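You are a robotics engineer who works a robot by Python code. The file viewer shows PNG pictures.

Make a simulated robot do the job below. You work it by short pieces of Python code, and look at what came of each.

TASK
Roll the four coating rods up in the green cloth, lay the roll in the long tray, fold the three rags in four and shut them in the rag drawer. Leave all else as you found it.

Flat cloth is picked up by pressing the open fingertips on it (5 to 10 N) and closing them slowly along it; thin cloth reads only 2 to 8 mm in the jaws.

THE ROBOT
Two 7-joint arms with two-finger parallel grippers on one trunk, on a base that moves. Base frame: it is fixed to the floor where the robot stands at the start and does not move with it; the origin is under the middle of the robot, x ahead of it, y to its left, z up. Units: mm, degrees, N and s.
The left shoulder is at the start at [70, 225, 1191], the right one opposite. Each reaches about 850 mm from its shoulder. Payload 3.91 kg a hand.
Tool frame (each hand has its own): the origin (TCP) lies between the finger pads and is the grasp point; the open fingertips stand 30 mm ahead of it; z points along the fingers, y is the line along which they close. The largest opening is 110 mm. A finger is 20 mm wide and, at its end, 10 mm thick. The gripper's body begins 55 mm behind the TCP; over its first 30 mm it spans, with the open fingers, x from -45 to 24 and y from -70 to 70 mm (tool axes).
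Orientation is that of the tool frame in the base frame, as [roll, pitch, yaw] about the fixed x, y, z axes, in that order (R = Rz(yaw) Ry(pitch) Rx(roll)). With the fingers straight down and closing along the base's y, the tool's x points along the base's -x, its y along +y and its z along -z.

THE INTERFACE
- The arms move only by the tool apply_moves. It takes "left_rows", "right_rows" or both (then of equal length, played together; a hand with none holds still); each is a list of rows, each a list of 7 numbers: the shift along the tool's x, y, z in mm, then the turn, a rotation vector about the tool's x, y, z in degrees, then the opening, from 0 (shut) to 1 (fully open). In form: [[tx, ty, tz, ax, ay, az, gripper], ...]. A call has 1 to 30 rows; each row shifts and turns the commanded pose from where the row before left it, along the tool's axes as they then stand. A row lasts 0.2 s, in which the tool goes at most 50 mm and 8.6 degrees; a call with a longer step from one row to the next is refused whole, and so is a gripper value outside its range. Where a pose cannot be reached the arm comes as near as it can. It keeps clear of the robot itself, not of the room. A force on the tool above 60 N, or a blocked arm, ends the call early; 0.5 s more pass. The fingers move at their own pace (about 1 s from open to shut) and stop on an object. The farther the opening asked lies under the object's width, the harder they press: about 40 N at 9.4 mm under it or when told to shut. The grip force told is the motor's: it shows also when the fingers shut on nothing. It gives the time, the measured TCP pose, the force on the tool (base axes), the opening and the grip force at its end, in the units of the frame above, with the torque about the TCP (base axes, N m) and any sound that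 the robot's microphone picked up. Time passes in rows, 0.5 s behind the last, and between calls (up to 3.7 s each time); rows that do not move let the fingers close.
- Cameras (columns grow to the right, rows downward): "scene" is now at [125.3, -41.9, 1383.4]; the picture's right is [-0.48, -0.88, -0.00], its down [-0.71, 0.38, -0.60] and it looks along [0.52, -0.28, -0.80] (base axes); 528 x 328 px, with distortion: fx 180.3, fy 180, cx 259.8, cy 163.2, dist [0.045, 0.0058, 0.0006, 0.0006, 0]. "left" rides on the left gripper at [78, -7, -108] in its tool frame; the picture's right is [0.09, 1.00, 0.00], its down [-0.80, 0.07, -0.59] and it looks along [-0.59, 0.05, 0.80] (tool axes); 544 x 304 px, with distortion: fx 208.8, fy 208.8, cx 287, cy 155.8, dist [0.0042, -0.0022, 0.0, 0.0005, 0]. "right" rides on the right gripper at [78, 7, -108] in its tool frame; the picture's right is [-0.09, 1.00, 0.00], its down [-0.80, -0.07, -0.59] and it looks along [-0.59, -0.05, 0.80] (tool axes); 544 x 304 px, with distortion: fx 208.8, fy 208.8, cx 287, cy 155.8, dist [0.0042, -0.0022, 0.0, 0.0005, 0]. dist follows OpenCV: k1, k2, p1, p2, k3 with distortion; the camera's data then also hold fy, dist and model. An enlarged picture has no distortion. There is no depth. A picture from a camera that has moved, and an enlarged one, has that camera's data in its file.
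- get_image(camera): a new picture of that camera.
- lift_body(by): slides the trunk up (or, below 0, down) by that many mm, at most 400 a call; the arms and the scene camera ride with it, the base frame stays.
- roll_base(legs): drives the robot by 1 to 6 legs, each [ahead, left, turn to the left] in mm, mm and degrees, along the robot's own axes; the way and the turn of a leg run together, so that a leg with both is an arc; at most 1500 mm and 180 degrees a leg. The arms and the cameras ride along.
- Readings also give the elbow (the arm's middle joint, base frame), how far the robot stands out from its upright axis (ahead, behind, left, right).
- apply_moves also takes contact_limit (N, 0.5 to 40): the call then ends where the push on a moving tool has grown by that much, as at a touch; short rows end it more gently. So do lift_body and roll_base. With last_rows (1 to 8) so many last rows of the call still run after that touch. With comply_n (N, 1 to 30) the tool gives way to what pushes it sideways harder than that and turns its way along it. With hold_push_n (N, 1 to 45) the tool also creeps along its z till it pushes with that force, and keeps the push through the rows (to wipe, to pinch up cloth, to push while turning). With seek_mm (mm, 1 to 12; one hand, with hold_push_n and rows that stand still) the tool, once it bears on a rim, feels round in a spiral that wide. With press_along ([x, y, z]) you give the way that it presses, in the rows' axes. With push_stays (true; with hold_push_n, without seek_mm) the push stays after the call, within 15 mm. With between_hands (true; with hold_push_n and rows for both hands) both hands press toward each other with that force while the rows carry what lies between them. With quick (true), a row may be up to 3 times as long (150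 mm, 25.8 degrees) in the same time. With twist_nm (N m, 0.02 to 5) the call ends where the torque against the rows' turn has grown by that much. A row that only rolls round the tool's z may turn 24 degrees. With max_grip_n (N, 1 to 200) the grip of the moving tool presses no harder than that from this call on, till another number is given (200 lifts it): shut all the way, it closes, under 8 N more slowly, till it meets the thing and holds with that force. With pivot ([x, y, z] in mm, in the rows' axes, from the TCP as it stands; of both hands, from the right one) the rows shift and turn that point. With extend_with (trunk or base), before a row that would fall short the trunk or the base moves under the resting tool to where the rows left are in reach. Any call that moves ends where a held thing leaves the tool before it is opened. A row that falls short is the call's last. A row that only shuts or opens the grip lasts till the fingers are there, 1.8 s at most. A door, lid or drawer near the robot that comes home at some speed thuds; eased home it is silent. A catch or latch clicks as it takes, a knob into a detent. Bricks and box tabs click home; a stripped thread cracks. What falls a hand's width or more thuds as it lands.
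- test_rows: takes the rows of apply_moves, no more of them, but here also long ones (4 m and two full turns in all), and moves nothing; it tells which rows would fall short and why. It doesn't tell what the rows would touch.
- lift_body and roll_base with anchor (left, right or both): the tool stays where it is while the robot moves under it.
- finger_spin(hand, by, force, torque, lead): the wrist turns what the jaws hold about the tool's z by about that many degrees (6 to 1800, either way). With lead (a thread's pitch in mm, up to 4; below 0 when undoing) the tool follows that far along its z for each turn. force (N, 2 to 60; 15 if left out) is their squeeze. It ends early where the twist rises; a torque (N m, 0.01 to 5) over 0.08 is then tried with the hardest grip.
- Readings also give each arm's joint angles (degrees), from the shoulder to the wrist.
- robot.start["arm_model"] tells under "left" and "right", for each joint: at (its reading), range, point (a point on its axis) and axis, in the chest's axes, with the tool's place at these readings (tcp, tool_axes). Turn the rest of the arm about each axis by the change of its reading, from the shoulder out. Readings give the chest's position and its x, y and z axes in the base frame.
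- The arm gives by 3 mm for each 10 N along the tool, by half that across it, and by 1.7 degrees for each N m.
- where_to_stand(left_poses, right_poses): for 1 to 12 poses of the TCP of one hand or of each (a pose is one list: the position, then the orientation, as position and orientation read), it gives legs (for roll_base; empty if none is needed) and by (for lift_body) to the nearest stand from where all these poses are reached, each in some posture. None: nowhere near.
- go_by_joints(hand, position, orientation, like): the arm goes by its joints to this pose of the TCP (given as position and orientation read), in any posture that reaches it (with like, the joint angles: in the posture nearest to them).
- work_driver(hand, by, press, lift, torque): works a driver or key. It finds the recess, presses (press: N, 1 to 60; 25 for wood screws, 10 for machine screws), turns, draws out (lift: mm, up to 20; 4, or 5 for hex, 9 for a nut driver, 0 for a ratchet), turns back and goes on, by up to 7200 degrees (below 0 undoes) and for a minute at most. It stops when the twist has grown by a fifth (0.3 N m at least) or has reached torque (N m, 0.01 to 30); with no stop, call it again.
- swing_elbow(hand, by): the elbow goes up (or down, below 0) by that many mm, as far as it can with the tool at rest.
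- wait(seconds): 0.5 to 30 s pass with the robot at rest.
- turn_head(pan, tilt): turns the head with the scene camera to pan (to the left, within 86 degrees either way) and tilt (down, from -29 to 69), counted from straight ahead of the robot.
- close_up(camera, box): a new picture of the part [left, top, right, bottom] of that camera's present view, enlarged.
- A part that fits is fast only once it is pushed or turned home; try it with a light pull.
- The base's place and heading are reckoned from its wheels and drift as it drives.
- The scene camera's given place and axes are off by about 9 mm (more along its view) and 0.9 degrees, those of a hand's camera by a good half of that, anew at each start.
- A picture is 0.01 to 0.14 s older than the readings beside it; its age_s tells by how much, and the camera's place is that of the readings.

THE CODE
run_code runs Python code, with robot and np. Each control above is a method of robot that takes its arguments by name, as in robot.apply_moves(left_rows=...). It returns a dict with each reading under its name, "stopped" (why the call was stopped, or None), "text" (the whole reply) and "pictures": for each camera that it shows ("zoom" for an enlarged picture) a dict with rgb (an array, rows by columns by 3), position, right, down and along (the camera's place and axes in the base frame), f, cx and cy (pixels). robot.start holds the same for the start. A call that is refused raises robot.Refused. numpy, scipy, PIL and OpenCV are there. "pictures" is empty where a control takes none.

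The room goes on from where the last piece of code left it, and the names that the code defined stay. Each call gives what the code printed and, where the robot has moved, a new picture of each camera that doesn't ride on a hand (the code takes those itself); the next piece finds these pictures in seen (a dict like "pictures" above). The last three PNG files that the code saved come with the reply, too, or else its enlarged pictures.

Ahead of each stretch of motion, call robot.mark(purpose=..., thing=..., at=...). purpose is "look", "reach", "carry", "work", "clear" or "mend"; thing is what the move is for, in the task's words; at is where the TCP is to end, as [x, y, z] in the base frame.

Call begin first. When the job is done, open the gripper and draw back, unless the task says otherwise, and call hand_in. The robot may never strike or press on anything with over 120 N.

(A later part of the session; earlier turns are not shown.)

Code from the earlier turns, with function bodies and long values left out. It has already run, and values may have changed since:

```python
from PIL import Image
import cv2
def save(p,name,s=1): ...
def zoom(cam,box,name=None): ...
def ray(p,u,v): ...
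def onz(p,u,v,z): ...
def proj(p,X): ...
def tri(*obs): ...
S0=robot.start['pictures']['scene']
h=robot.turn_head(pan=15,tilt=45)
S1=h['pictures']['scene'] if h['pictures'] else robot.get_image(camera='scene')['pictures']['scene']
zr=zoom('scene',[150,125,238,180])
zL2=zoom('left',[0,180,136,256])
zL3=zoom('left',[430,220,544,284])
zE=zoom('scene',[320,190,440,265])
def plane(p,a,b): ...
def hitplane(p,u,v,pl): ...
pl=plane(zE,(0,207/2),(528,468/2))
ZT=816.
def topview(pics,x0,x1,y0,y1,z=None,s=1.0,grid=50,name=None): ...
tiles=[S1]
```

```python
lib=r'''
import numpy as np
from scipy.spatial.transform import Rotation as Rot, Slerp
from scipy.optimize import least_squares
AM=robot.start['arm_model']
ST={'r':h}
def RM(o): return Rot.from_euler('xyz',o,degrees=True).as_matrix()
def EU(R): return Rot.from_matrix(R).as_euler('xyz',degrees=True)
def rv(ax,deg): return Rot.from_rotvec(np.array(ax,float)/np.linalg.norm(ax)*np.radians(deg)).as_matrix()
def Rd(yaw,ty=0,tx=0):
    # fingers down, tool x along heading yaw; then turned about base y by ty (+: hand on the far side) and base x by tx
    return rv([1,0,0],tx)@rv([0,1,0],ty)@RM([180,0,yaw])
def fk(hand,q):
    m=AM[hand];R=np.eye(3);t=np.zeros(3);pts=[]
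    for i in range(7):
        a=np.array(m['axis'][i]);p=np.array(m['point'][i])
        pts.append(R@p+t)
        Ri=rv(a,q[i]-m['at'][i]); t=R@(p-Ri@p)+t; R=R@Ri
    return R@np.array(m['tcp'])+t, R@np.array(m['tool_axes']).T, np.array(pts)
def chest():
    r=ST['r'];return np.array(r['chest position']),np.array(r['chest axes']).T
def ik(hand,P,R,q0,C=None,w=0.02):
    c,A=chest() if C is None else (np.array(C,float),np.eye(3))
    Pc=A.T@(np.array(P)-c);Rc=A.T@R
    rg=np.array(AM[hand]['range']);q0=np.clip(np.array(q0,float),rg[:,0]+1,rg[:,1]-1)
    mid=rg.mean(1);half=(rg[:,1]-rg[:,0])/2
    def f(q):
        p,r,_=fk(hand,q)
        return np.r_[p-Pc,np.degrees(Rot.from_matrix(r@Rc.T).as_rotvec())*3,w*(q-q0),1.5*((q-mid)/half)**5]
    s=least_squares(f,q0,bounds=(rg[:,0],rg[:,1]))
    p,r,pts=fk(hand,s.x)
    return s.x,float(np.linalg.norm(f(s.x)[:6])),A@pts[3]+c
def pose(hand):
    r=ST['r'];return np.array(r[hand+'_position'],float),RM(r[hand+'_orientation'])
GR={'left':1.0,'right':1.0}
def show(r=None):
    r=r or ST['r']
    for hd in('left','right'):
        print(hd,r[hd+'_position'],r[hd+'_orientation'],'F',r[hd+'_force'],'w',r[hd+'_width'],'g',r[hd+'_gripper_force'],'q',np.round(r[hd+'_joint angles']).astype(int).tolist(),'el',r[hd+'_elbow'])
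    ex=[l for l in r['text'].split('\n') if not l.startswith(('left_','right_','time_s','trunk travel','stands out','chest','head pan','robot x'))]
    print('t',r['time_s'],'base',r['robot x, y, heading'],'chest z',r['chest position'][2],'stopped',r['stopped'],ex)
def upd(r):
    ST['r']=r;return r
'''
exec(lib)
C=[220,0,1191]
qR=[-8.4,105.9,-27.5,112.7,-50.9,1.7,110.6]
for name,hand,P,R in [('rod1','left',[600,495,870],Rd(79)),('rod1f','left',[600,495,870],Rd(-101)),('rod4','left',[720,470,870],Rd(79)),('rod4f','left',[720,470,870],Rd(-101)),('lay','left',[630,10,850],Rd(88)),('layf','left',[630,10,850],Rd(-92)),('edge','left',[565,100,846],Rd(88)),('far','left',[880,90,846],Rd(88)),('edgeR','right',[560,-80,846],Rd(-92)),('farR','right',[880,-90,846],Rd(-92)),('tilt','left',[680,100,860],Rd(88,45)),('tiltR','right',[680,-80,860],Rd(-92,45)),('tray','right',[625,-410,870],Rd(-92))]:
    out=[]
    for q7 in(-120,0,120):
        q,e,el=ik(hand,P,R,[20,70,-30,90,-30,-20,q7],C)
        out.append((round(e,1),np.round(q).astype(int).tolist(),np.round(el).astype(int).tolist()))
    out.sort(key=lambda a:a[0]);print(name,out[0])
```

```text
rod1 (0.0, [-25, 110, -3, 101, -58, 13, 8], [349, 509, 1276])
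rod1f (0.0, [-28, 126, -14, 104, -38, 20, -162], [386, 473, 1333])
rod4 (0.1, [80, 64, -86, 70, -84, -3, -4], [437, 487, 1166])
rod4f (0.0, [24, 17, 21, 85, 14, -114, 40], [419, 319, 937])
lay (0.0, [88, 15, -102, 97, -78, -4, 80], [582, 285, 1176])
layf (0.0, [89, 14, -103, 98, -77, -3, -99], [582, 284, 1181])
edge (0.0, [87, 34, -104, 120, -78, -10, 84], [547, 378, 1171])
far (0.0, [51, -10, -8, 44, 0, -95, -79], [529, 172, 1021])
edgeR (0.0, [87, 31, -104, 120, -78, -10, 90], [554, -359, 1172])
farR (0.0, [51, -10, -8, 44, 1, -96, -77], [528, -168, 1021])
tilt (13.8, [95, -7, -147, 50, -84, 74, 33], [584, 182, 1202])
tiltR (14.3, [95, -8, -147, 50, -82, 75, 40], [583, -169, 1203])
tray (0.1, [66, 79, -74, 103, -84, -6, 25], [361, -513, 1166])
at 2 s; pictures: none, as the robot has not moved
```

```python
lib2=r'''
def fkfast(hand,q):
    m=AMn[hand];R=np.eye(3);t=np.zeros(3);pts=[];axs=[]
    for i in range(7):
        a=m['axis'][i];p=m['point'][i]
        pts.append(R@p+t);axs.append(R@a)
        th=np.radians(q[i]-m['at'][i]);K=m['K'][i]
        Ri=np.eye(3)+np.sin(th)*K+(1-np.cos(th))*(K@K); t=R@(p-Ri@p)+t; R=R@Ri
    return R@m['tcp']+t,R@m['T'],np.array(pts),np.array(axs)
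AMn={}
for hd in('left','right'):
    m=AM[hd];ax=np.array(m['axis']);ax/=np.linalg.norm(ax,axis=1)[:,None]
    T=Rot.from_matrix(np.array(m['tool_axes']).T).as_matrix()
    AMn[hd]=dict(axis=ax,point=np.array(m['point']),at=np.array(m['at']),tcp=np.array(m['tcp']),T=T,rg=np.array(m['range']),K=[np.array([[0,-a[2],a[1]],[a[2],0,-a[0]],[-a[1],a[0],0]]) for a in ax])
def ik2(hand,P,R,q0,C=None,center=0.0,it=60):
    c,A=chest() if C is None else (np.array(C[:3],float),rv([0,0,1],C[3] if len(C)>3 else 0))
    Pc=A.T@(np.array(P,float)-c);Rc=A.T@R;rg=AMn[hand]['rg'];q=np.clip(np.array(q0,float),rg[:,0],rg[:,1])
    mid=rg.mean(1);half=(rg[:,1]-rg[:,0])/2
    for k in range(it):
        p,r,pts,axs=fkfast(hand,q)
        e=np.r_[Pc-p,Rot.from_matrix(Rc@r.T).as_rotvec()*200]
        J=np.vstack([np.cross(axs,p-pts).T,axs.T*200])*np.pi/180
        free=np.ones(7)
        for _ in range(3):
            Jf=J*free;Ji=Jf.T@np.linalg.inv(Jf@Jf.T+0.05*np.eye(6))
            dq=Ji@e
            if center and k<it-8:
                g=-center*((q-mid)/half)**7*free; dq=dq+g-Ji@(Jf@g)
            bad=((q<=rg[:,0])&(dq<0))|((q>=rg[:,1])&(dq>0))
            if not bad.any():break
            free[bad]=0
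        dq*=min(1,12/max(1e-9,np.abs(dq).max()))
        q=np.clip(q+dq,rg[:,0],rg[:,1])
        if not center and np.linalg.norm(e)<0.05:break
    p,r,pts,axs=fkfast(hand,q)
    err=np.linalg.norm(np.r_[Pc-p,Rot.from_matrix(Rc@r.T).as_rotvec()*200])
    return q,err,A@pts[3]+c
def scan(hand,P,R,C=None,n=40,seed=0):
    rs=np.random.RandomState(seed);rg=AMn[hand]['rg'];out=[]
    for i in range(n):
        q,e,el=ik2(hand,P,R,rs.uniform(rg[:,0]*.7,rg[:,1]*.7),C)
        if e<1: out.append((q,el,np.minimum(q-rg[:,0],rg[:,1]-q).min()))
    out.sort(key=lambda a:a[1][2]);return out
def pscan(name,hand,P,R,C=None,k=4):
    o=scan(hand,P,R,C)
    print(name,len(o))
    if o:
        for i in sorted(set(np.linspace(0,len(o)-1,k).astype(int))):
            q,el,m=o[i];print('    ',np.round(q).astype(int).tolist(),np.round(el).astype(int).tolist(),round(m))
'''
exec(lib2)
C=[220,0,1191]
for name,hand,P,R in [('rod1','left',[600,495,870],Rd(79)),('rod4','left',[720,470,870],Rd(79)),('rod4f','left',[720,470,870],Rd(-101)),('lay','left',[630,10,850],Rd(88)),('layf','left',[630,10,850],Rd(-92)),('edge','left',[565,100,846],Rd(88)),('far','left',[880,90,846],Rd(88)),('tilt30','left',[680,100,860],Rd(88,30)),('tilt-45','left',[620,100,860],Rd(88,-45)),('tray','right',[625,-410,870],Rd(-92))]:
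    pscan(name,hand,P,R,C,6)
```

```text
rod1 26
     [86, -7, 96, 96, 84, -5, 80] [586, 212, 1166] 0
     [27, 85, -33, 96, -84, -5, -3] [318, 526, 1166] 0
     [87, -7, 98, 97, 82, -3, 79] [587, 213, 1175] 2
     [-66, 93, 54, 98, -78, 0, -1] [322, 526, 1193] 0
     [104, -2, 115, 101, 63, 10, 71] [580, 235, 1257] 21
     [-38, 147, -27, 106, -7, 26, 35] [453, 399, 1374] 0
rod4 32
     [27, 11, 32, 85, -14, -114, -121] [434, 292, 936] 1
     [85, -5, 94, 70, 84, -3, 104] [587, 219, 1166] 0
     [80, 64, -86, 70, -84, -3, -4] [437, 487, 1166] 0
     [81, 64, -87, 71, -84, -2, -4] [437, 487, 1167] 0
     [-66, 123, 39, 77, -63, 19, 8] [452, 473, 1247] 0
     [-52, 147, -6, 85, -18, 36, 38] [497, 393, 1329] 0
rod4f 32
     [25, 13, 27, 86, -3, -113, 52] [427, 302, 935] 2
     [23, 19, 16, 84, 25, -115, 33] [416, 331, 940] 0
     [29, 8, 38, 84, -30, -115, 69] [447, 281, 942] 0
     [23, 20, 14, 84, 30, -115, 30] [416, 336, 942] 0
     [86, -5, 95, 70, 84, -2, -76] [587, 220, 1167] 0
     [-52, 147, -6, 85, -18, 36, -142] [497, 393, 1329] 0
lay 8
     [82, 16, -95, 96, -84, -9, 78] [578, 289, 1147] 0
     [82, 16, -95, 96, -84, -9, 78] [578, 289, 1147] 0
     [82, 16, -95, 96, -84, -9, 78] [578, 289, 1147] 0
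     [82, 16, -95, 96, -84, -8, 78] [578, 289, 1148] 0
     [83, 15, -96, 96, -83, -8, 79] [579, 288, 1153] 1
     [113, 3, -131, 103, -47, 15, 95] [569, 227, 1296] 16
layf 6
     [82, 16, -95, 96, -84, -9, -102] [578, 289, 1147] 0
     [82, 16, -95, 96, -84, -9, -102] [578, 289, 1147] 0
     [82, 16, -95, 96, -84, -9, -102] [578, 289, 1147] 0
     [86, 15, -100, 97, -80, -5, -100] [581, 286, 1166] 4
     [94, 13, -110, 99, -71, 2, -97] [583, 277, 1207] 13
     [104, 9, -121, 101, -59, 9, -91] [579, 255, 1256] 25
edge 8
     [80, 35, -96, 119, -84, -13, 82] [540, 382, 1143] 0
     [80, 35, -96, 119, -84, -13, 82] [541, 382, 1144] 0
     [80, 35, -96, 119, -84, -13, 82] [541, 382, 1145] 0
     [80, 35, -97, 119, -83, -13, 82] [541, 382, 1146] 1
     [81, 35, -97, 119, -83, -13, 82] [541, 382, 1147] 1
     [112, 22, -132, 123, -52, 1, 92] [555, 324, 1288] 15
far 14
     [51, -10, -7, 43, -8, -95, -72] [530, 174, 1022] 13
     [53, -9, -5, 41, -23, -95, -60] [535, 179, 1028] 14
     [57, -8, -3, 34, -39, -92, -45] [547, 186, 1045] 15
     [60, -7, -4, 30, -46, -90, -38] [554, 191, 1058] 16
     [74, -6, -18, 7, -59, -71, -23] [578, 190, 1125] 5
     [76, -7, -21, 2, -59, -68, -24] [580, 185, 1140] 0
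tilt30 10
     [95, 8, -123, 63, -84, 43, 46] [586, 251, 1207] 0
     [95, 8, -123, 63, -84, 43, 46] [586, 251, 1207] 0
     [95, 8, -123, 63, -84, 43, 46] [586, 251, 1207] 0
     [95, 8, -123, 63, -84, 43, 46] [586, 251, 1207] 0
     [95, 8, -123, 63, -84, 43, 46] [586, 251, 1207] 0
     [107, 2, -145, 74, -54, 59, 65] [578, 228, 1265] 2
tilt-45 24
     [-8, 15, -52, 128, 77, -57, -121] [261, 292, 898] 7
     [-4, 19, -56, 128, 81, -59, -119] [281, 309, 901] 3
     [-34, -21, -31, 131, 50, -42, -144] [149, 108, 952] 2
     [-35, -23, -31, 131, 48, -41, -145] [148, 100, 957] 0
     [50, 43, -108, 129, 67, -81, -55] [460, 419, 1036] 15
     [94, 19, -124, 128, -80, -59, 114] [576, 311, 1199] 4
tray 28
     [66, 79, -74, 103, -84, -6, 25] [361, -513, 1166] 0
     [66, 79, -74, 103, -84, -6, 25] [361, -513, 1166] 0
     [85, -21, 96, 103, 84, -6, 101] [572, -131, 1167] 0
     [-66, 104, 51, 105, -73, 1, 29] [370, -510, 1216] 0
     [110, -13, 123, 107, 57, 10, 91] [569, -169, 1281] 10
     [-39, 147, -12, 111, -18, 21, 54] [457, -389, 1375] 0
at 2 s; pictures: none, as the robot has not moved
```

```python
poses=[('rod1','left',[600,495,870],Rd(79)),('rod4','left',[720,470,870],Rd(79)),('lay','left',[630,10,850],Rd(88)),('edge','left',[565,100,846],Rd(88)),('far','left',[880,90,846],Rd(88)),('tilt30','left',[680,100,860],Rd(88,30)),('tailend','left',[500,100,880],Rd(88)),('high','left',[650,100,1100],Rd(88))]
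for C in ([220,0,1320],[290,0,1320],[290,0,1420]):
    print('=====',C)
    for name,hand,P,R in poses:
        pscan(name,hand,P,R,C,4)
```

```text
===== [220, 0, 1320]
rod1 35
     [12, 2, 54, 88, -48, -101, -107] [360, 256, 1029] 14
     [66, -6, 97, 82, 77, -22, 94] [561, 218, 1195] 7
     [34, 77, -59, 85, -65, -9, -8] [342, 516, 1256] 19
     [-66, 144, -17, 93, 2, 16, 40] [512, 411, 1399] 0
rod4 31
     [22, 12, 33, 69, -29, -94, -106] [410, 301, 1055] 21
     [36, 44, -20, 50, -83, -43, -31] [433, 431, 1154] 1
     [73, -1, 102, 57, 71, -8, 112] [573, 244, 1229] 13
     [96, 13, 147, 68, 35, 24, 78] [577, 306, 1334] 0
lay 22
     [4, -3, -29, 91, -12, -96, -51] [325, 199, 1023] 19
     [11, -2, -46, 85, 56, -98, -102] [357, 202, 1029] 17
     [50, 13, -76, 77, -84, -38, 56] [519, 275, 1135] 0
     [61, 13, -91, 80, -76, -26, 62] [546, 278, 1176] 8
edge 21
     [-13, -2, -11, 107, -43, -97, -38] [240, 213, 1023] 18
     [-13, 5, -23, 109, -5, -95, -64] [236, 247, 1024] 20
     [42, 32, -74, 100, -84, -40, 58] [469, 372, 1129] 0
     [54, 33, -89, 102, -76, -33, 62] [499, 376, 1166] 8
far 0
tilt30 22
     [74, -3, -122, 33, -84, 35, 32] [571, 195, 1228] 0
     [74, -3, -122, 33, -84, 35, 32] [571, 195, 1228] 0
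     [80, -21, 141, 42, 74, 44, 160] [564, 130, 1256] 2
     [86, -3, -147, 53, -53, 54, 59] [584, 200, 1282] 0
tailend 21
     [-25, 2, -17, 122, -34, -99, -43] [177, 234, 1040] 16
     [-24, -15, -2, 118, -74, -106, -23] [189, 147, 1047] 8
     [53, 36, -90, 117, -84, -36, 77] [492, 387, 1167] 0
     [90, 22, -131, 121, -53, -19, 90] [571, 325, 1309] 16
high 6
     [106, 31, -100, 109, -84, 12, 75] [545, 366, 1388] 0
     [106, 31, -100, 109, -84, 12, 75] [545, 366, 1388] 0
     [106, 31, -100, 109, -84, 12, 75] [545, 366, 1388] 0
     [106, 31, -101, 109, -83, 13, 75] [544, 366, 1392] 1
===== [290, 0, 1320]
rod1 35
     [3, -5, 58, 102, -31, -101, -129] [385, 219, 1021] 14
     [63, -7, 99, 94, 80, -27, 82] [623, 213, 1181] 4
     [17, 90, -54, 99, -53, -6, -4] [373, 528, 1306] 31
     [-66, 147, -29, 103, 14, 8, 40] [589, 399, 1406] 0
rod4 32
     [13, 5, 44, 84, -41, -99, -104] [441, 267, 1034] 16
     [57, -8, 80, 72, 84, -32, 109] [611, 205, 1160] 0
     [38, 67, -54, 76, -72, -15, -10] [449, 497, 1221] 12
     [102, 13, 147, 85, 31, 16, 68] [644, 307, 1363] 0
lay 20
     [-4, 4, -39, 102, 3, -96, -55] [350, 236, 1019] 19
     [-5, -6, -23, 98, -55, -99, -15] [348, 189, 1022] 16
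     [-4, -15, -13, 92, -84, -106, 4] [359, 145, 1031] 0
     [56, 17, -92, 93, -80, -33, 72] [601, 293, 1157] 4
edge 20
     [-22, -6, -7, 113, -75, -98, -13] [266, 195, 1035] 9
     [-23, 2, -13, 116, -54, -95, -26] [256, 232, 1036] 20
     [-21, 16, -35, 118, 18, -92, -72] [269, 300, 1042] 23
     [49, 36, -91, 113, -78, -40, 71] [550, 387, 1153] 6
far 22
     [33, -8, -12, 52, -1, -86, -76] [534, 182, 1081] 15
     [39, -3, -14, 44, -43, -81, -37] [562, 206, 1101] 20
     [57, 1, -46, 25, -68, -49, -1] [617, 217, 1170] 16
     [70, -2, -100, 25, -68, 0, 27] [638, 199, 1216] 16
tilt30 10
     [71, 15, -104, 65, -84, 14, 47] [634, 286, 1218] 0
     [71, 15, -104, 65, -84, 14, 47] [634, 286, 1218] 0
     [71, 15, -104, 65, -84, 14, 47] [634, 286, 1218] 0
     [91, 5, -143, 77, -47, 41, 71] [657, 242, 1312] 4
tailend 20
     [-35, -3, -10, 127, -72, -99, -14] [201, 207, 1064] 12
     [-35, 12, -21, 130, -37, -94, -30] [204, 284, 1067] 14
     [53, 35, -98, 126, -84, -42, 89] [560, 382, 1161] 0
     [56, 34, -102, 126, -82, -41, 90] [570, 380, 1171] 2
high 12
     [106, 35, -98, 124, -84, 12, 87] [605, 383, 1389] 0
     [106, 35, -98, 124, -84, 12, 87] [605, 383, 1389] 0
     [110, 34, -102, 125, -80, 13, 88] [601, 381, 1405] 4
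     [-64, 147, 71, 126, -74, 16, 89] [594, 376, 1431] 0
===== [290, 0, 1420]
rod1 32
     [4, -3, 45, 83, 42, -82, 172] [395, 224, 1122] 0
     [47, -6, 96, 77, 68, -38, 104] [577, 214, 1216] 16
     [-5, 68, -28, 81, -54, -16, -21] [364, 503, 1298] 30
     [83, 19, 147, 84, 35, -2, 63] [633, 335, 1369] 0
rod4 33
     [9, 13, 33, 67, -33, -80, -103] [420, 305, 1136] 35
     [17, 44, -15, 56, -68, -40, -40] [440, 431, 1215] 16
     [64, 0, 111, 59, 59, -12, 109] [623, 244, 1281] 23
     [81, 13, 147, 66, 35, 11, 79] [641, 306, 1359] 0
lay 21
     [-3, 3, -38, 85, -2, -80, -52] [356, 230, 1119] 26
     [-6, -4, -39, 82, 35, -78, -88] [344, 194, 1121] 19
     [16, 11, -50, 77, -61, -68, 16] [451, 267, 1137] 23
     [52, 12, -103, 77, -60, -31, 59] [591, 272, 1236] 24
edge 21
     [-23, 4, -29, 99, 31, -75, -94] [258, 239, 1136] 27
     [-19, 14, -29, 100, -10, -77, -51] [277, 291, 1137] 37
     [-2, 25, -41, 96, -54, -69, 5] [362, 344, 1143] 30
     [46, 32, -103, 96, -55, -40, 53] [546, 369, 1234] 29
far 0
tilt30 20
     [13, -8, -11, 61, 4, -105, -82] [441, 179, 1135] 10
     [23, -10, 10, 44, -67, -105, -23] [490, 177, 1155] 10
     [55, 1, -93, 29, -84, 0, 26] [602, 213, 1246] 0
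     [74, -2, -147, 54, -45, 43, 65] [640, 206, 1321] 0
tailend 22
     [-13, 30, -40, 110, -55, -74, 9] [313, 364, 1156] 29
     [-21, 27, -35, 112, -37, -77, -13] [276, 352, 1158] 32
     [-28, 22, -36, 113, 3, -78, -53] [239, 330, 1163] 31
     [58, 30, -120, 110, -54, -41, 72] [580, 360, 1267] 27
high 8
     [85, 35, -97, 119, -84, -8, 82] [615, 381, 1397] 0
     [85, 34, -97, 119, -84, -8, 82] [615, 381, 1398] 0
     [86, 34, -97, 119, -83, -7, 82] [615, 381, 1400] 1
     [113, 25, -127, 122, -56, 5, 90] [618, 339, 1520] 20
at 2 s; pictures: none, as the robot has not moved
```

```python
lib3=r'''
from scipy.interpolate import PchipInterpolator, CubicSpline
def ang(Ra,Rb): return np.degrees(np.linalg.norm(Rot.from_matrix(Ra.T@Rb).as_rotvec()))
def plan(L=None,R=None,v=42.,w=7.5,ease=2.0,nmin=2,start=None):
    # L,R: lists of (P,Rmat or None,opening_mm or None), same length if both
    W={}
    for hd,wp in(('left',L),('right',R)):
        if wp is None: continue
        P0,R0=pose(hd) if not start or hd not in start else start[hd]
        pts=[(P0,R0,GR[hd])]
        for x in wp:
            x=list(x)+[None]*(3-len(x))
            pts.append((pts[-1][0] if x[0] is None else np.array(x[0],float),pts[-1][1] if x[1] is None else x[1],pts[-1][2] if x[2] is None else x[2]/110.))
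        W[hd]=pts
    K=len(next(iter(W.values())))-1
    vv=np.broadcast_to(v,K)
    cost=[max(0.3,*[max(np.linalg.norm(p[i+1][0]-p[i][0])/vv[i],ang(p[i][1],p[i+1][1])/w) for p in W.values()]) for i in range(K)]
    kn=np.r_[0,np.cumsum(cost)];T=kn[-1]
    n=max(nmin,int(np.ceil(T+ease)))
    while True:
        tt=np.linspace(0,n,20*n+1);e=max(1e-6,min(ease,n/2))
        sp=np.minimum(1,np.minimum(tt,n-tt)/e+1e-3);s=np.r_[0,np.cumsum((sp[1:]+sp[:-1])/2)];s=(s/s[-1]*T)[::20];s[-1]=T
        out={};ok=True;tr={}
        for hd,p in W.items():
            PP=np.array([a[0] for a in p])
            Ps=PchipInterpolator(kn,PP)(s) if K>1 else PP[0]+np.outer(s/T,PP[1]-PP[0])
            Rs=Slerp(kn,Rot.from_matrix([a[1] for a in p]))(np.clip(s,0,T)).as_matrix()
            gs=np.interp(s,kn,[a[2] for a in p])
            rows=[]
            for i in range(n):
                d=Rs[i].T@(Ps[i+1]-Ps[i]);a=np.degrees(Rot.from_matrix(Rs[i].T@Rs[i+1]).as_rotvec())
                if np.linalg.norm(d)>49.5 or np.linalg.norm(a)>8.5: ok=False
                rows.append([float(x) for x in np.r_[d,a,np.clip(gs[i+1],0,1)]])
            out[hd+'_rows']=rows;tr[hd]=(Ps,Rs)
        if ok: ST['traj']=tr;return out
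        n+=1
def run(rows,quiet=False,**kw):
    n=len(next(iter(rows.values())));k=int(np.ceil(n/30));m=int(np.ceil(n/k))
    for i in range(0,n,m):
        part={a:b[i:i+m] for a,b in rows.items()}
        r=upd(robot.apply_moves(**part,**kw))
        for a,b in part.items(): GR[a[:-5]]=b[-1][6]
        if r['stopped']: break
    if not quiet: show(r)
    return r
def test(rows):
    n=len(next(iter(rows.values())));k=int(np.ceil(n/30))
    if k>1:
        new={}
        for a,b in rows.items():
            o=[]
            for i in range(0,n,k):
                Rr=np.eye(3);t=np.zeros(3)
                for x in b[i:i+k]:
                    t=t+Rr@np.array(x[:3]);Rr=Rr@Rot.from_rotvec(np.radians(x[3:6])).as_matrix()
                o.append([float(y) for y in np.r_[t,np.degrees(Rot.from_matrix(Rr).as_rotvec()),x[6]]])
            new[a]=o
        rows=new
    t=robot.test_rows(**rows);print(n,'rows:',t['text']);return t
def go(L=None,R=None,v=42.,w=7.5,ease=2.0,nmin=2,quiet=False,**kw):
    return run(plan(L,R,v,w,ease,nmin),quiet=quiet,**kw)
def grip(l=None,r=None,n=1,quiet=False,**kw):
    rows={}
    for hd,g in(('left',l),('right',r)):
        if g is not None: rows[hd+'_rows']=[[0,0,0,0,0,0,float(GR[hd]+(g/110.-GR[hd])*(i+1)/n)] for i in range(n)]
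    for a in rows.values():
        for x in a: x[6]=float(np.clip(x[6],0,1))
    return run(rows,quiet=quiet,**kw)
def pic(cam,name=None,s=2,flip=False):
    p=robot.get_image(camera=cam)['pictures'][cam]
    if name:
        im=Image.fromarray(p['rgb']).resize((int(p['rgb'].shape[1]*s),int(p['rgb'].shape[0]*s)),Image.LANCZOS)
        (im.rotate(180) if flip else im).save(name)
    return p
def mark(purpose,thing,at): robot.mark(purpose=purpose,thing=thing,at=[float(round(x,1)) for x in at])
'''
exec(lib3)
mark('reach','coating rods',[375,-12,1010])
upd(robot.lift_body(by=175));show()
rows=plan(L=[([390,120,1010],Rd(135)),([350,300,1000],Rd(85),30)],R=[([330,-430,995],Rd(-135)),([330,-390,1000],Rd(-92),70)])
test(rows)
```

```text
left [375.9, -11.7, 1010.1] [179.9, -0.1, 180.0] F [-0.2, 1.6, 1.4] w 110.0 g 0.1 q [6, -2, -40, 109, 6, -115, 35] el [115.0, 204.0, 1069.0]
right [318.0, -467.3, 990.1] [179.9, -0.1, 180.0] F [-0.1, -1.1, -2.0] w 110.0 g 0.1 q [-8, 106, -28, 113, -51, 2, 110] el [98.0, -516.0, 1436.0]
t 4.2 base [2.8, 0.5, 0.1] chest z 1365.9 stopped None []
15 rows: left hand would fall short: row 3, 4, 5, 6, 7, 8, 9, 10, 11, 12, 13, 14, 15 (row 3: the arm would meet the robot's body; short by 21.0 mm and 7.0 degrees; another posture of the arm reaches the last pose; with extend_with the robot looks for a place from which the rows are in reach)
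at 4 s; pictures: scene
```

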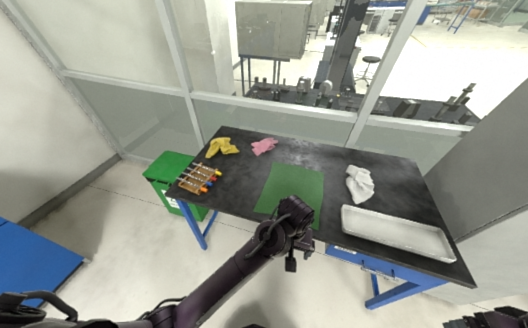

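```python
S2=seen['scene']
for Lw in ([([400,100,950],Rd(140)),([340,400,935],Rd(82),30)], [([420,100,950],Rd(150)),([340,450,935],Rd(82),30)]):
    rows=plan(L=Lw,R=[([330,-430,970],Rd(-135)),([330,-390,950],Rd(-92),70)])
    test(rows)
```

```text
16 rows: left hand would fall short: row 3, 4, 5, 6, 7, 8, 9, 10, 11, 12, 13, 14, 15, 16 (row 3: the arm would meet the robot's body; short by 10.0 mm and 3.0 degrees; another posture of the arm reaches the last pose; with extend_with the robot looks for a place from which the rows are in reach)
18 rows: left hand would fall short: row 3, 4, 5, 6, 7, 8, 9, 10, 11, 12, 13, 14, 15, 16 (row 3: the arm would meet the robot's body; short by 7.0 mm and 1.0 degrees; another posture of the arm reaches the last pose; with extend_with the robot looks for a place from which the rows are in reach)
at 4 s; pictures: scene
```

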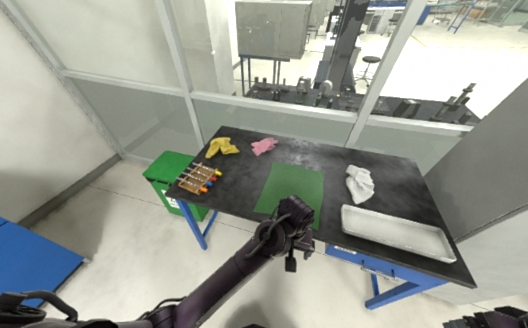

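```python
cands={
'a':[([430,0,940],Rd(170)),([400,200,935],Rd(125)),([340,450,935],Rd(82),30)],
'b':[([380,30,940],Rd(170)),([380,200,930],Rd(125)),([340,450,930],Rd(82),30)],
'c':[([430,100,970],Rd(160,-15)),([340,450,930],Rd(82),30)],
'd':[([440,200,930],Rd(130)),([380,480,925],Rd(82),30)],
'e':[([400,450,925],Rd(82),30)],
}
for k,Lw in cands.items():
    print(k,end=' ');test(plan(L=Lw))
test(plan(R=[([330,-430,970],Rd(-135)),([330,-390,950],Rd(-92),70)]))
for P in ([340,450,935],[400,200,935]): pscan(str(P),'left',P,Rd(82),None,8)
```

```text
a 17 rows: left hand would fall short: row 5, 6, 7, 8, 9, 10, 11, 12, 13, 14, 15, 16, 17 (row 5: the arm would meet the robot's body; short by 23.0 mm and 7.0 degrees; another posture of the arm reaches the last pose; with extend_with the robot looks for a place from which the rows are in reach)
b 16 rows: left hand would fall short: row 4, 5, 6, 7, 8, 9, 10, 11, 12, 13, 14, 15, 16 (row 4: the arm would meet the robot's body; short by 12.0 mm and 4.0 degrees; another posture of the arm reaches the last pose; with extend_with the robot looks for a place from which the rows are in reach)
c 16 rows: every row is in reach
d 16 rows: left hand would fall short: row 3, 4, 5, 6, 7, 8, 9, 10, 11, 12, 13, 14 (row 3: the arm would meet the robot's body; short by 35.0 mm and 7.0 degrees; another posture of the arm reaches the last pose; with extend_with the robot looks for a place from which the rows are in reach)
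e 16 rows: left hand would fall short: row 2, 3, 4, 5, 6, 7, 8, 9, 10, 11, 12, 13, 14, 15, 16 (row 2: the arm would meet the robot's body; short by 17.0 mm and 4.0 degrees; another posture of the arm reaches the last pose; with extend_with the robot looks for a place from which the rows are in reach)
14 rows: every row is in reach
[340, 450, 935] 31
     [6, -9, 55, 105, -42, -105, -113] [113, 195, 1070] 10
     [23, -11, 74, 99, -81, -115, -91] [190, 185, 1093] 0
     [68, -14, 99, 99, 79, -23, 88] [344, 169, 1254] 5
     [-13, 73, -5, 100, -75, -20, -2] [70, 510, 1273] 9
     [25, 85, -54, 102, -62, -10, 5] [98, 522, 1334] 22
     [47, 86, -78, 103, -60, -9, 6] [103, 523, 1342] 24
     [-58, 100, 20, 104, -51, -4, 11] [130, 519, 1380] 8
     [-59, 147, -21, 107, 3, 8, 44] [292, 394, 1478] 0
[400, 200, 935] 19
     [-9, -3, 0, 111, -12, -103, -87] [46, 211, 1067] 12
     [-7, -8, 7, 110, -32, -104, -75] [53, 184, 1069] 11
     [2, -22, 25, 105, -73, -112, -52] [97, 120, 1086] 1
     [3, -23, 26, 104, -75, -112, -51] [101, 115, 1087] 0
     [48, 48, -69, 103, -84, -29, 40] [236, 433, 1226] 0
     [48, 48, -69, 103, -84, -29, 40] [236, 433, 1227] 0
     [49, 48, -70, 103, -84, -29, 40] [237, 434, 1228] 0
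     [60, 49, -84, 104, -77, -23, 43] [254, 439, 1261] 7
at 4 s; pictures: scene
```

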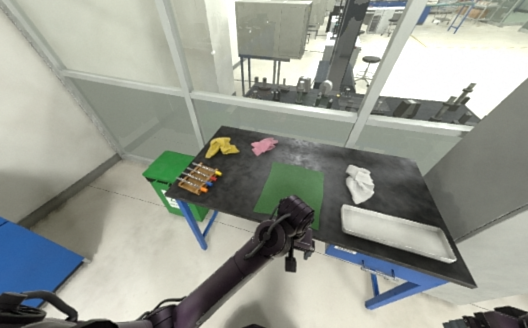

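```python
rows=plan(L=[([430,100,970],Rd(160,-15)),([345,480,935],Rd(80),30)],R=[([330,-430,970],Rd(-135)),([330,-390,950],Rd(-92),70)])
t=test(rows)
if 'every row' in t['text']:
    mark('reach','coating rods',[345,480,935])
    run(rows)
    print(ST['r']['stands out'])
    L1=pic('left','l.png',2,True);R1=pic('right','r.png',2,True)
```

```text
19 rows: every row is in reach
left [343.6, 480.4, 935.1] [180.0, 0.4, 80.3] F [0.4, 1.3, 1.8] w 31.5 g 0.1 q [5, -4, 53, 102, -27, -104, -127] el [109.0, 221.0, 1068.0]
right [328.2, -388.1, 951.6] [-179.8, 0.1, -92.0] F [1.9, -0.3, -1.4] w 71.1 g 0.0 q [-49, 110, 7, 116, -45, -6, 36] el [161.0, -506.0, 1420.0]
t 10.2 base [2.8, 0.5, 0.1] chest z 1365.8 stopped None ["left joints allow a turn about the tool's z of: [80.0, -110.0]", "right joints allow a turn about the tool's z of: [140.0, -220.0]"]
[400.0, 260.0, 580.0, 580.0]
at 10 s; pictures: scene, l.png, r.png
```

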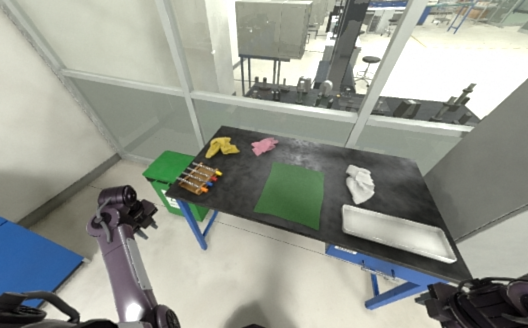

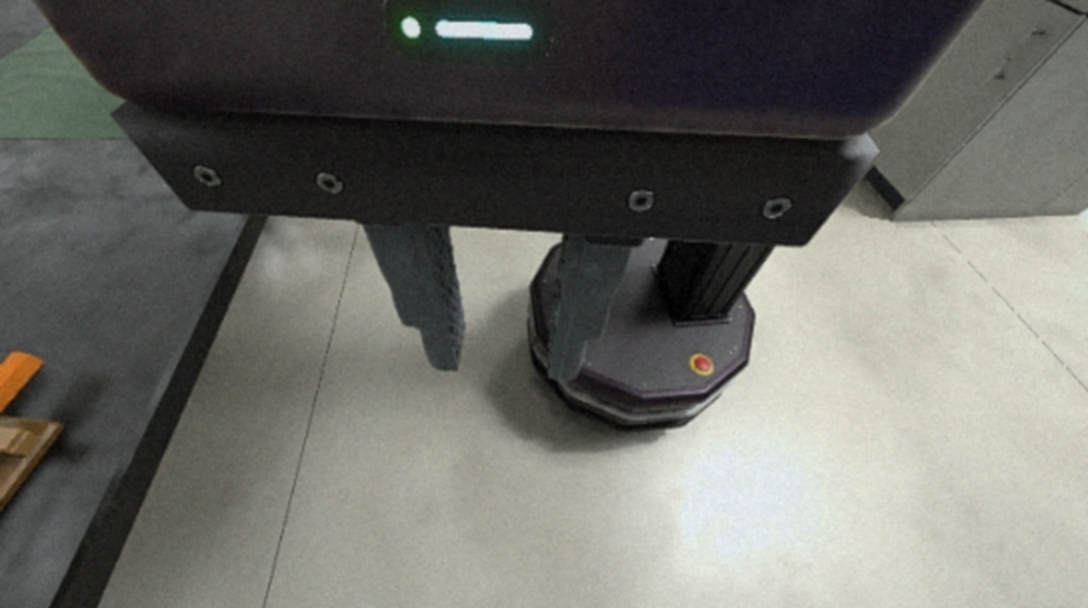

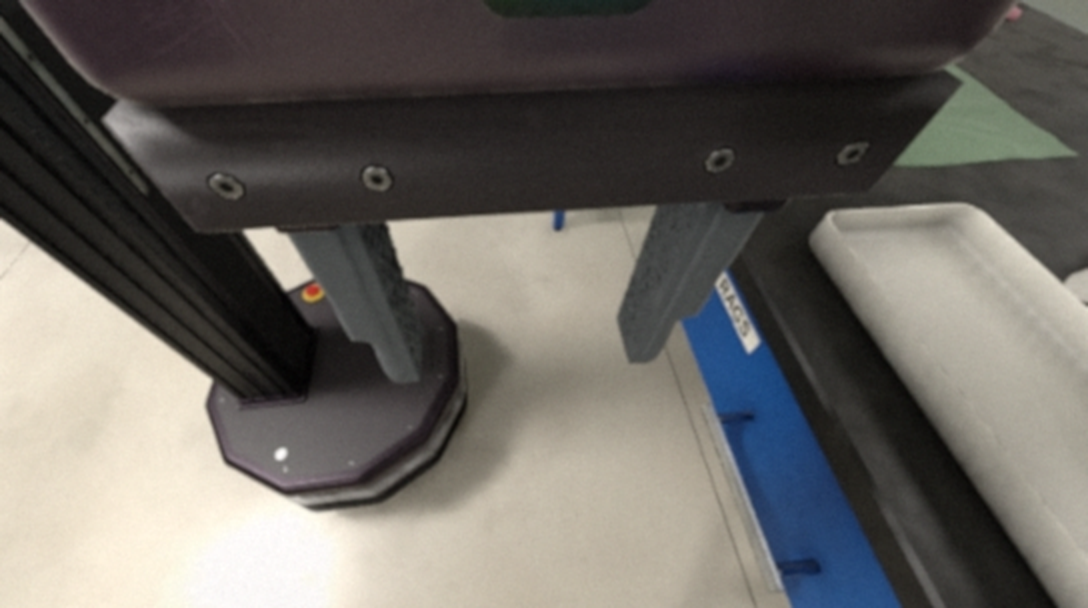

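```python
mark('reach','coating rods',[618,480,935])
upd(robot.roll_base(legs=[[275,0,0]]));show()
upd(robot.turn_head(pan=15,tilt=62));
L2=pic('left','l.png',2,True);R2=pic('right','r.png',2,True);S3=pic('scene','s.png',3)
```

```text
left [608.1, 478.6, 934.4] [180.0, 0.4, 80.1] F [0.9, 1.5, 1.1] w 31.5 g 0.1 q [5, -4, 53, 102, -27, -104, -127] el [372.0, 219.0, 1068.0]
right [591.4, -390.6, 951.3] [-179.9, 0.1, -92.2] F [-0.6, -0.2, -1.5] w 71.1 g 0.1 q [-49, 110, 7, 116, -45, -6, 36] el [423.0, -508.0, 1420.0]
t 12.9 base [266.8, -1.6, -0.1] chest z 1365.8 stopped None []
at 14 s; pictures: scene, l.png, r.png, s.png
```

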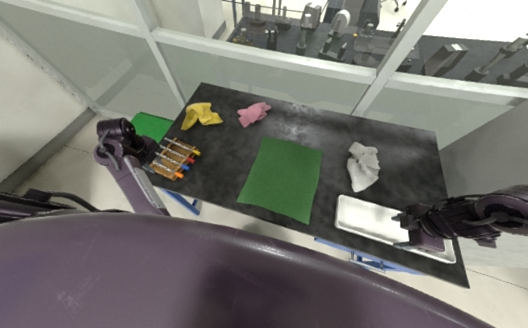

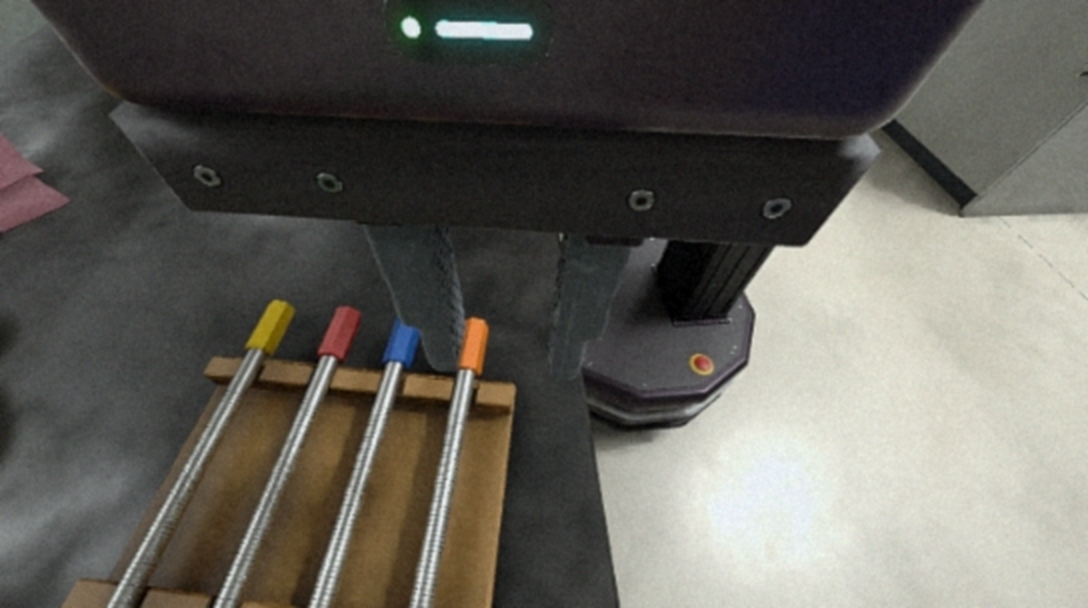

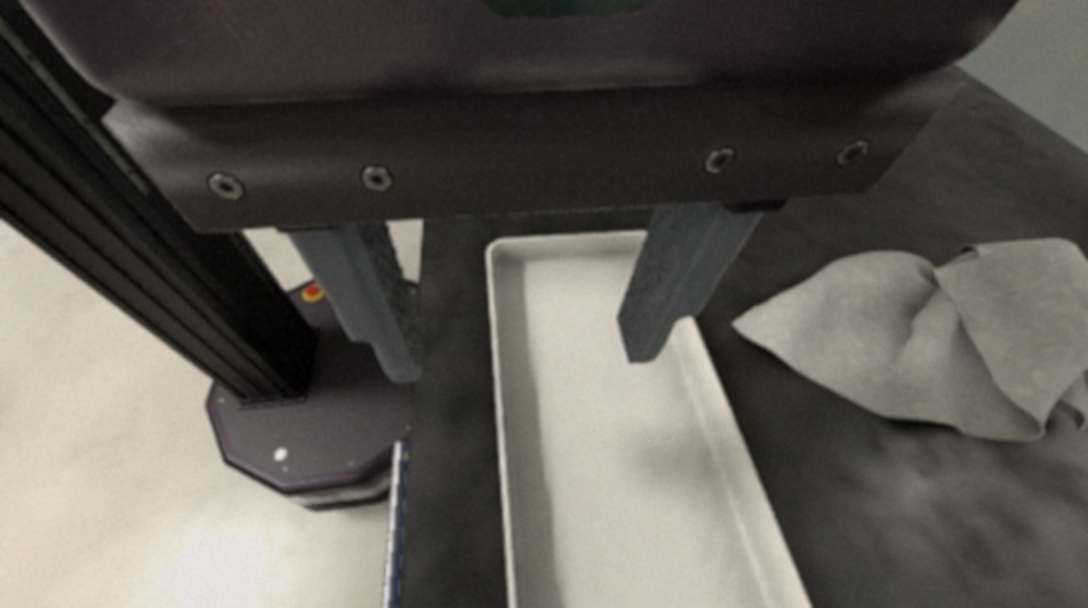

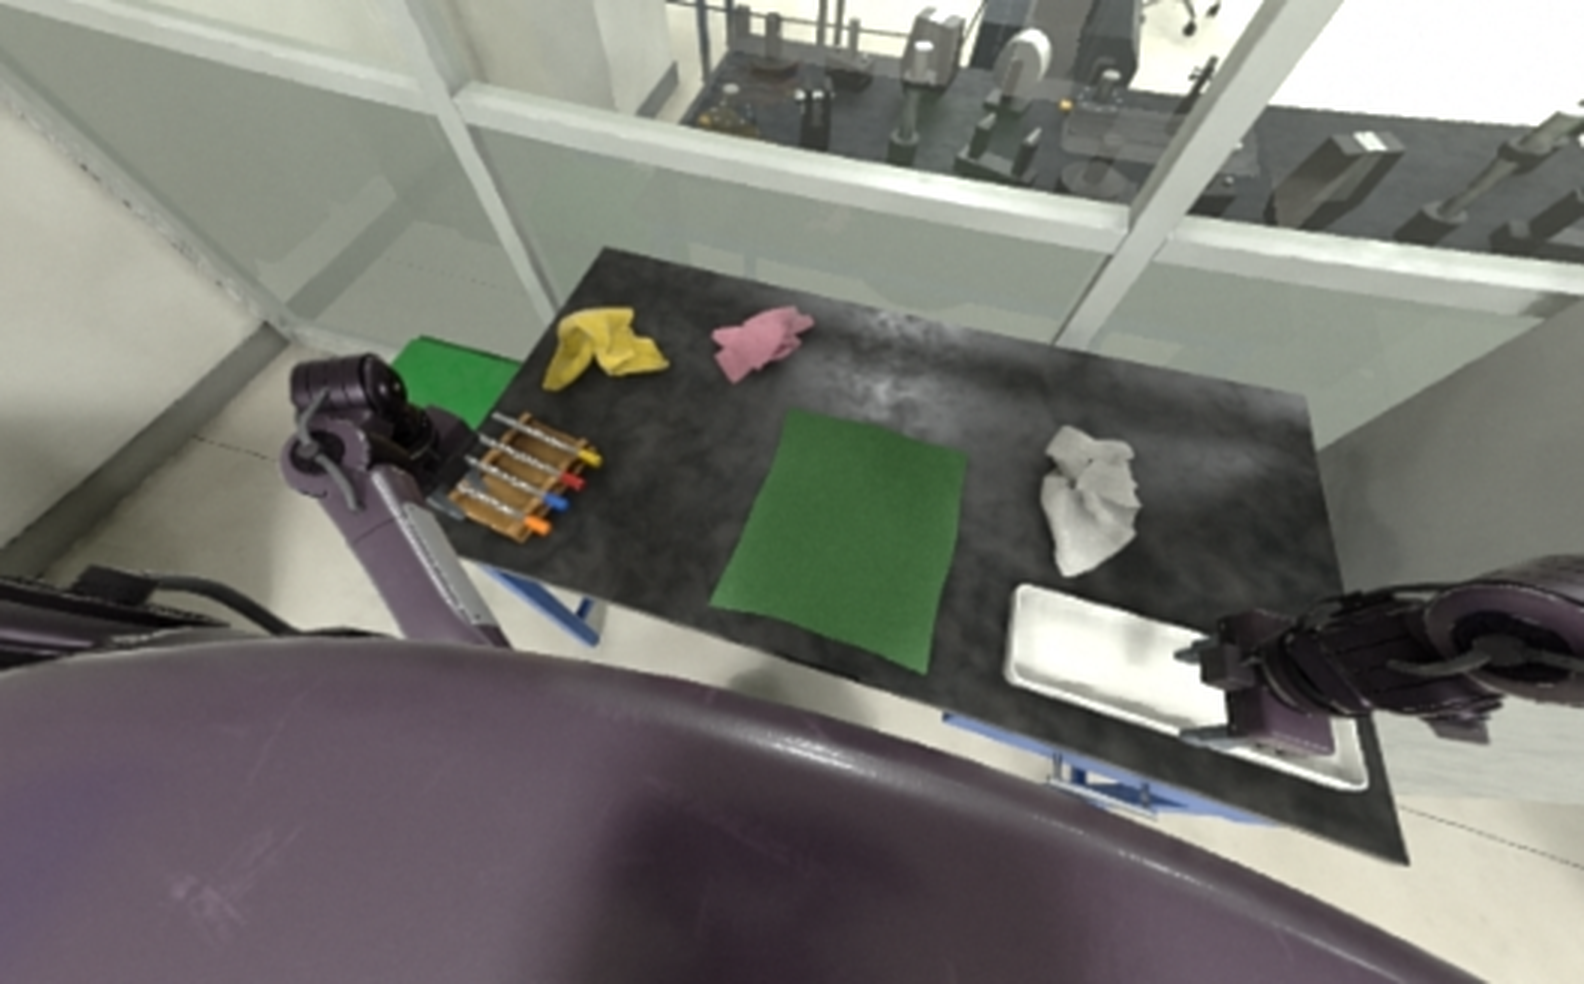

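```python
def zoomat(cam,P,wd=88,name=None,s=2,base=None):
    p=base or robot.get_image(camera=cam)['pictures'][cam]
    u,v=proj(p,P)[0];H,W=p['rgb'].shape[:2];ht=wd*H/W
    u=np.clip(u,wd/2,W-wd/2);v=np.clip(v,ht/2,H-ht/2)
    z=zoom(cam,[int(round(u-wd/2)),int(round(v-ht/2)),int(round(u+wd/2)),int(round(v+ht/2))])
    if name: save(z,name,s)
    return z
def overlay(p,pts,name,s=2,lines=None):
    im=np.array(Image.fromarray(p['rgb']).resize((p['rgb'].shape[1]*s,p['rgb'].shape[0]*s),Image.LANCZOS))
    for i,(u,v) in enumerate(proj(p,pts)):
        c=(int(round((u+.5)*s-.5)),int(round((v+.5)*s-.5)))
        cv2.drawMarker(im,c,(255,0,0),cv2.MARKER_CROSS,9,1);cv2.putText(im,str(i),(c[0]+4,c[1]-4),0,.4,(255,255,0),1,cv2.LINE_AA)
    Image.fromarray(im).save(name)
def tips(hand):
    P,R=pose(hand);w=ST['r'][hand+'_width']/2
    return np.array([P+R@np.array([x,s*y,30]) for s in(-1,1) for x in(-10,10) for y in(w,w+10)])
ca=zoomat('scene',[640,470,880],88);overlay(ca,tips('left'),'a.png')
cb=zoomat('scene',pose('right')[0]+[0,0,-20],88);overlay(cb,tips('right'),'b.png')
cc=zoomat('left',pose('left')[0]+[0,0,-30],180);overlay(cc,tips('left'),'c.png')
```

```text
at 14 s; pictures: a.png, b.png, c.png
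```

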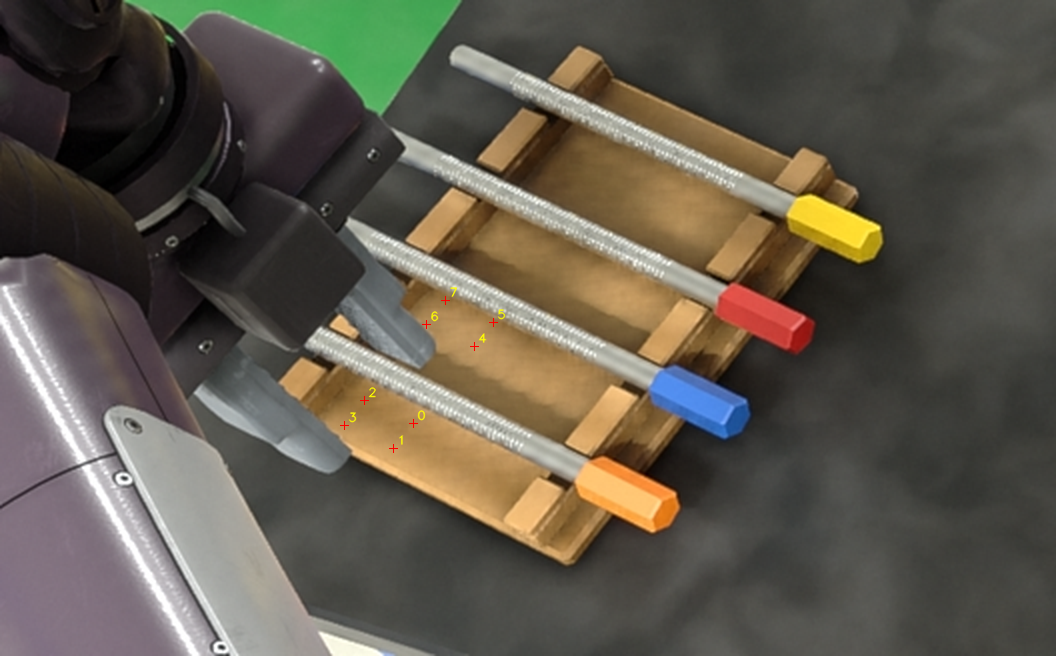

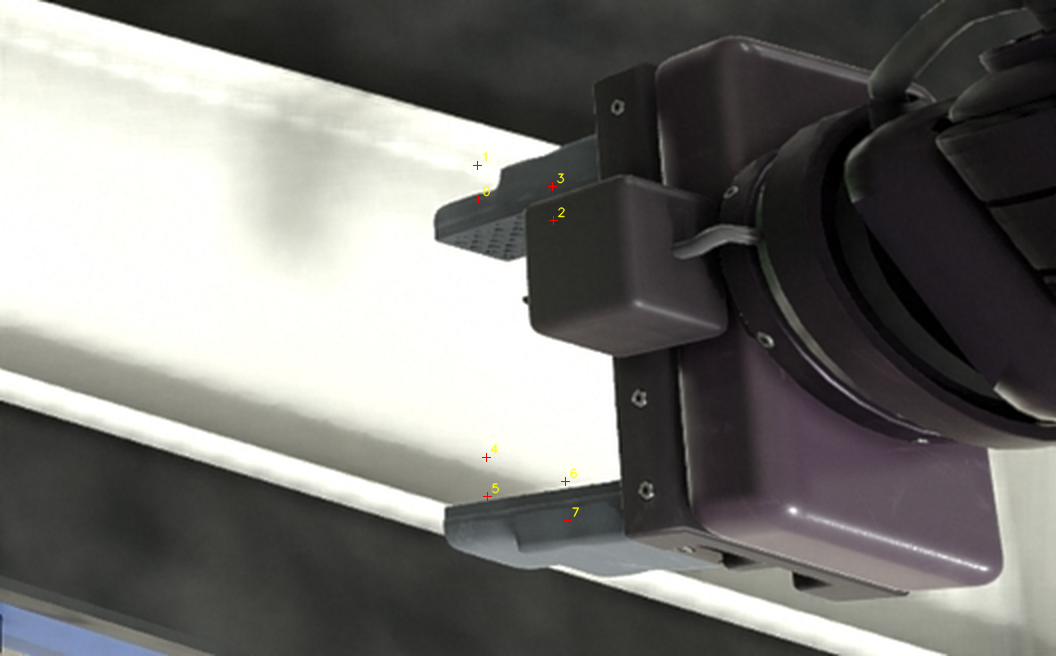

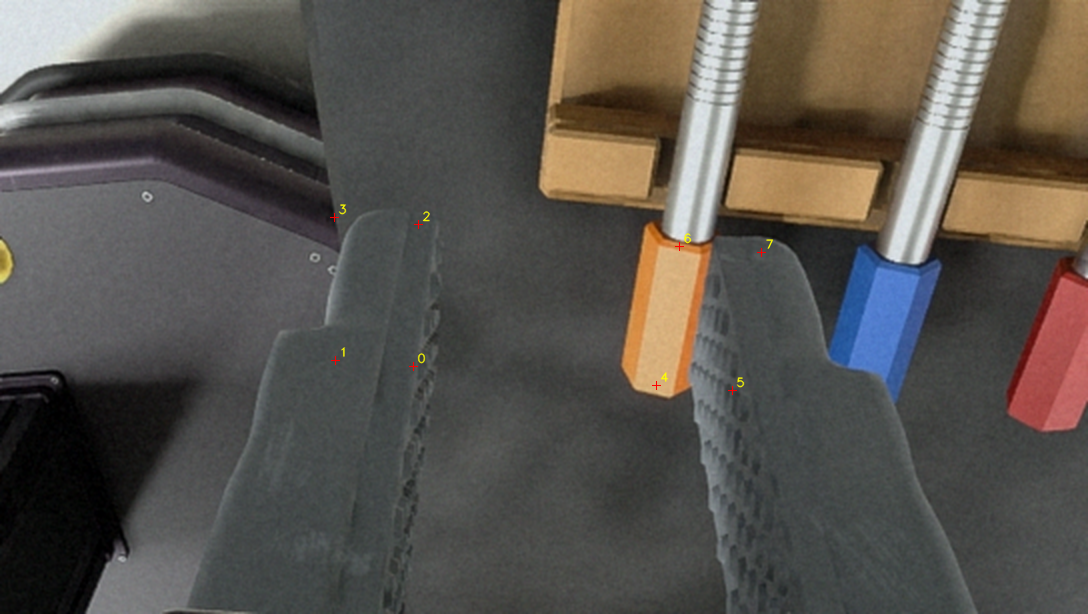

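```python
cd=zoom('left',[270,0,520,140]);save(cd,'a.png',2)
ce=zoom('left',[454,165,544,215]);save(ce,'b.png',1)
cf=zoomat('right',pose('right')[0]+[20,0,-30],220);overlay(cf,tips('right'),'c.png')
```

```text
at 14 s; pictures: a.png, b.png, c.png
```

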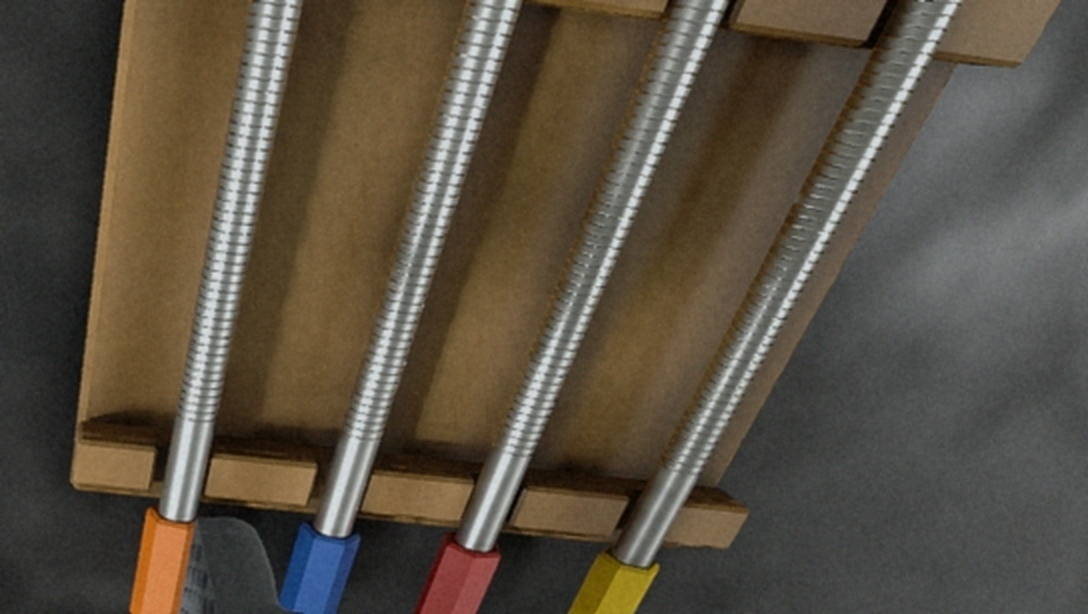

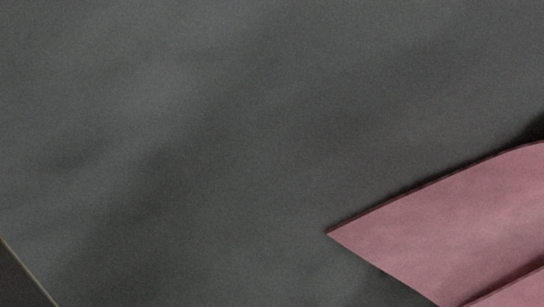

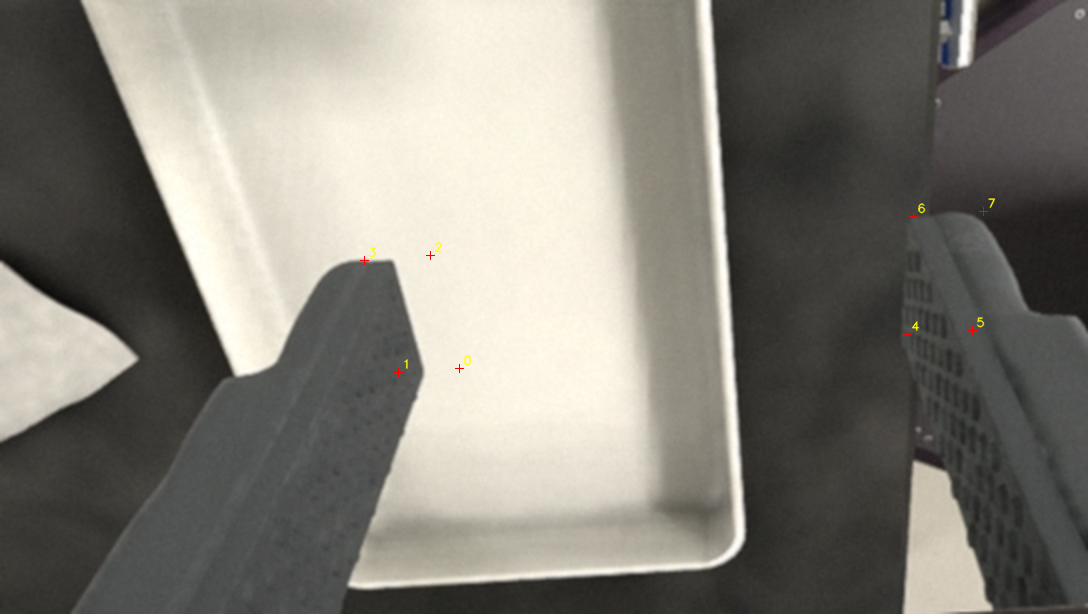

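```python
cg=zoom('scene',[175,90,275,152]);save(cg,'a.png',2)
ch=zoom('scene',[295,145,395,230]);save(ch,'b.png',2)
ci=zoom('scene',[200,130,360,229]);save(ci,'c.png',2)
```

```text
at 14 s; pictures: a.png, b.png, c.png
```

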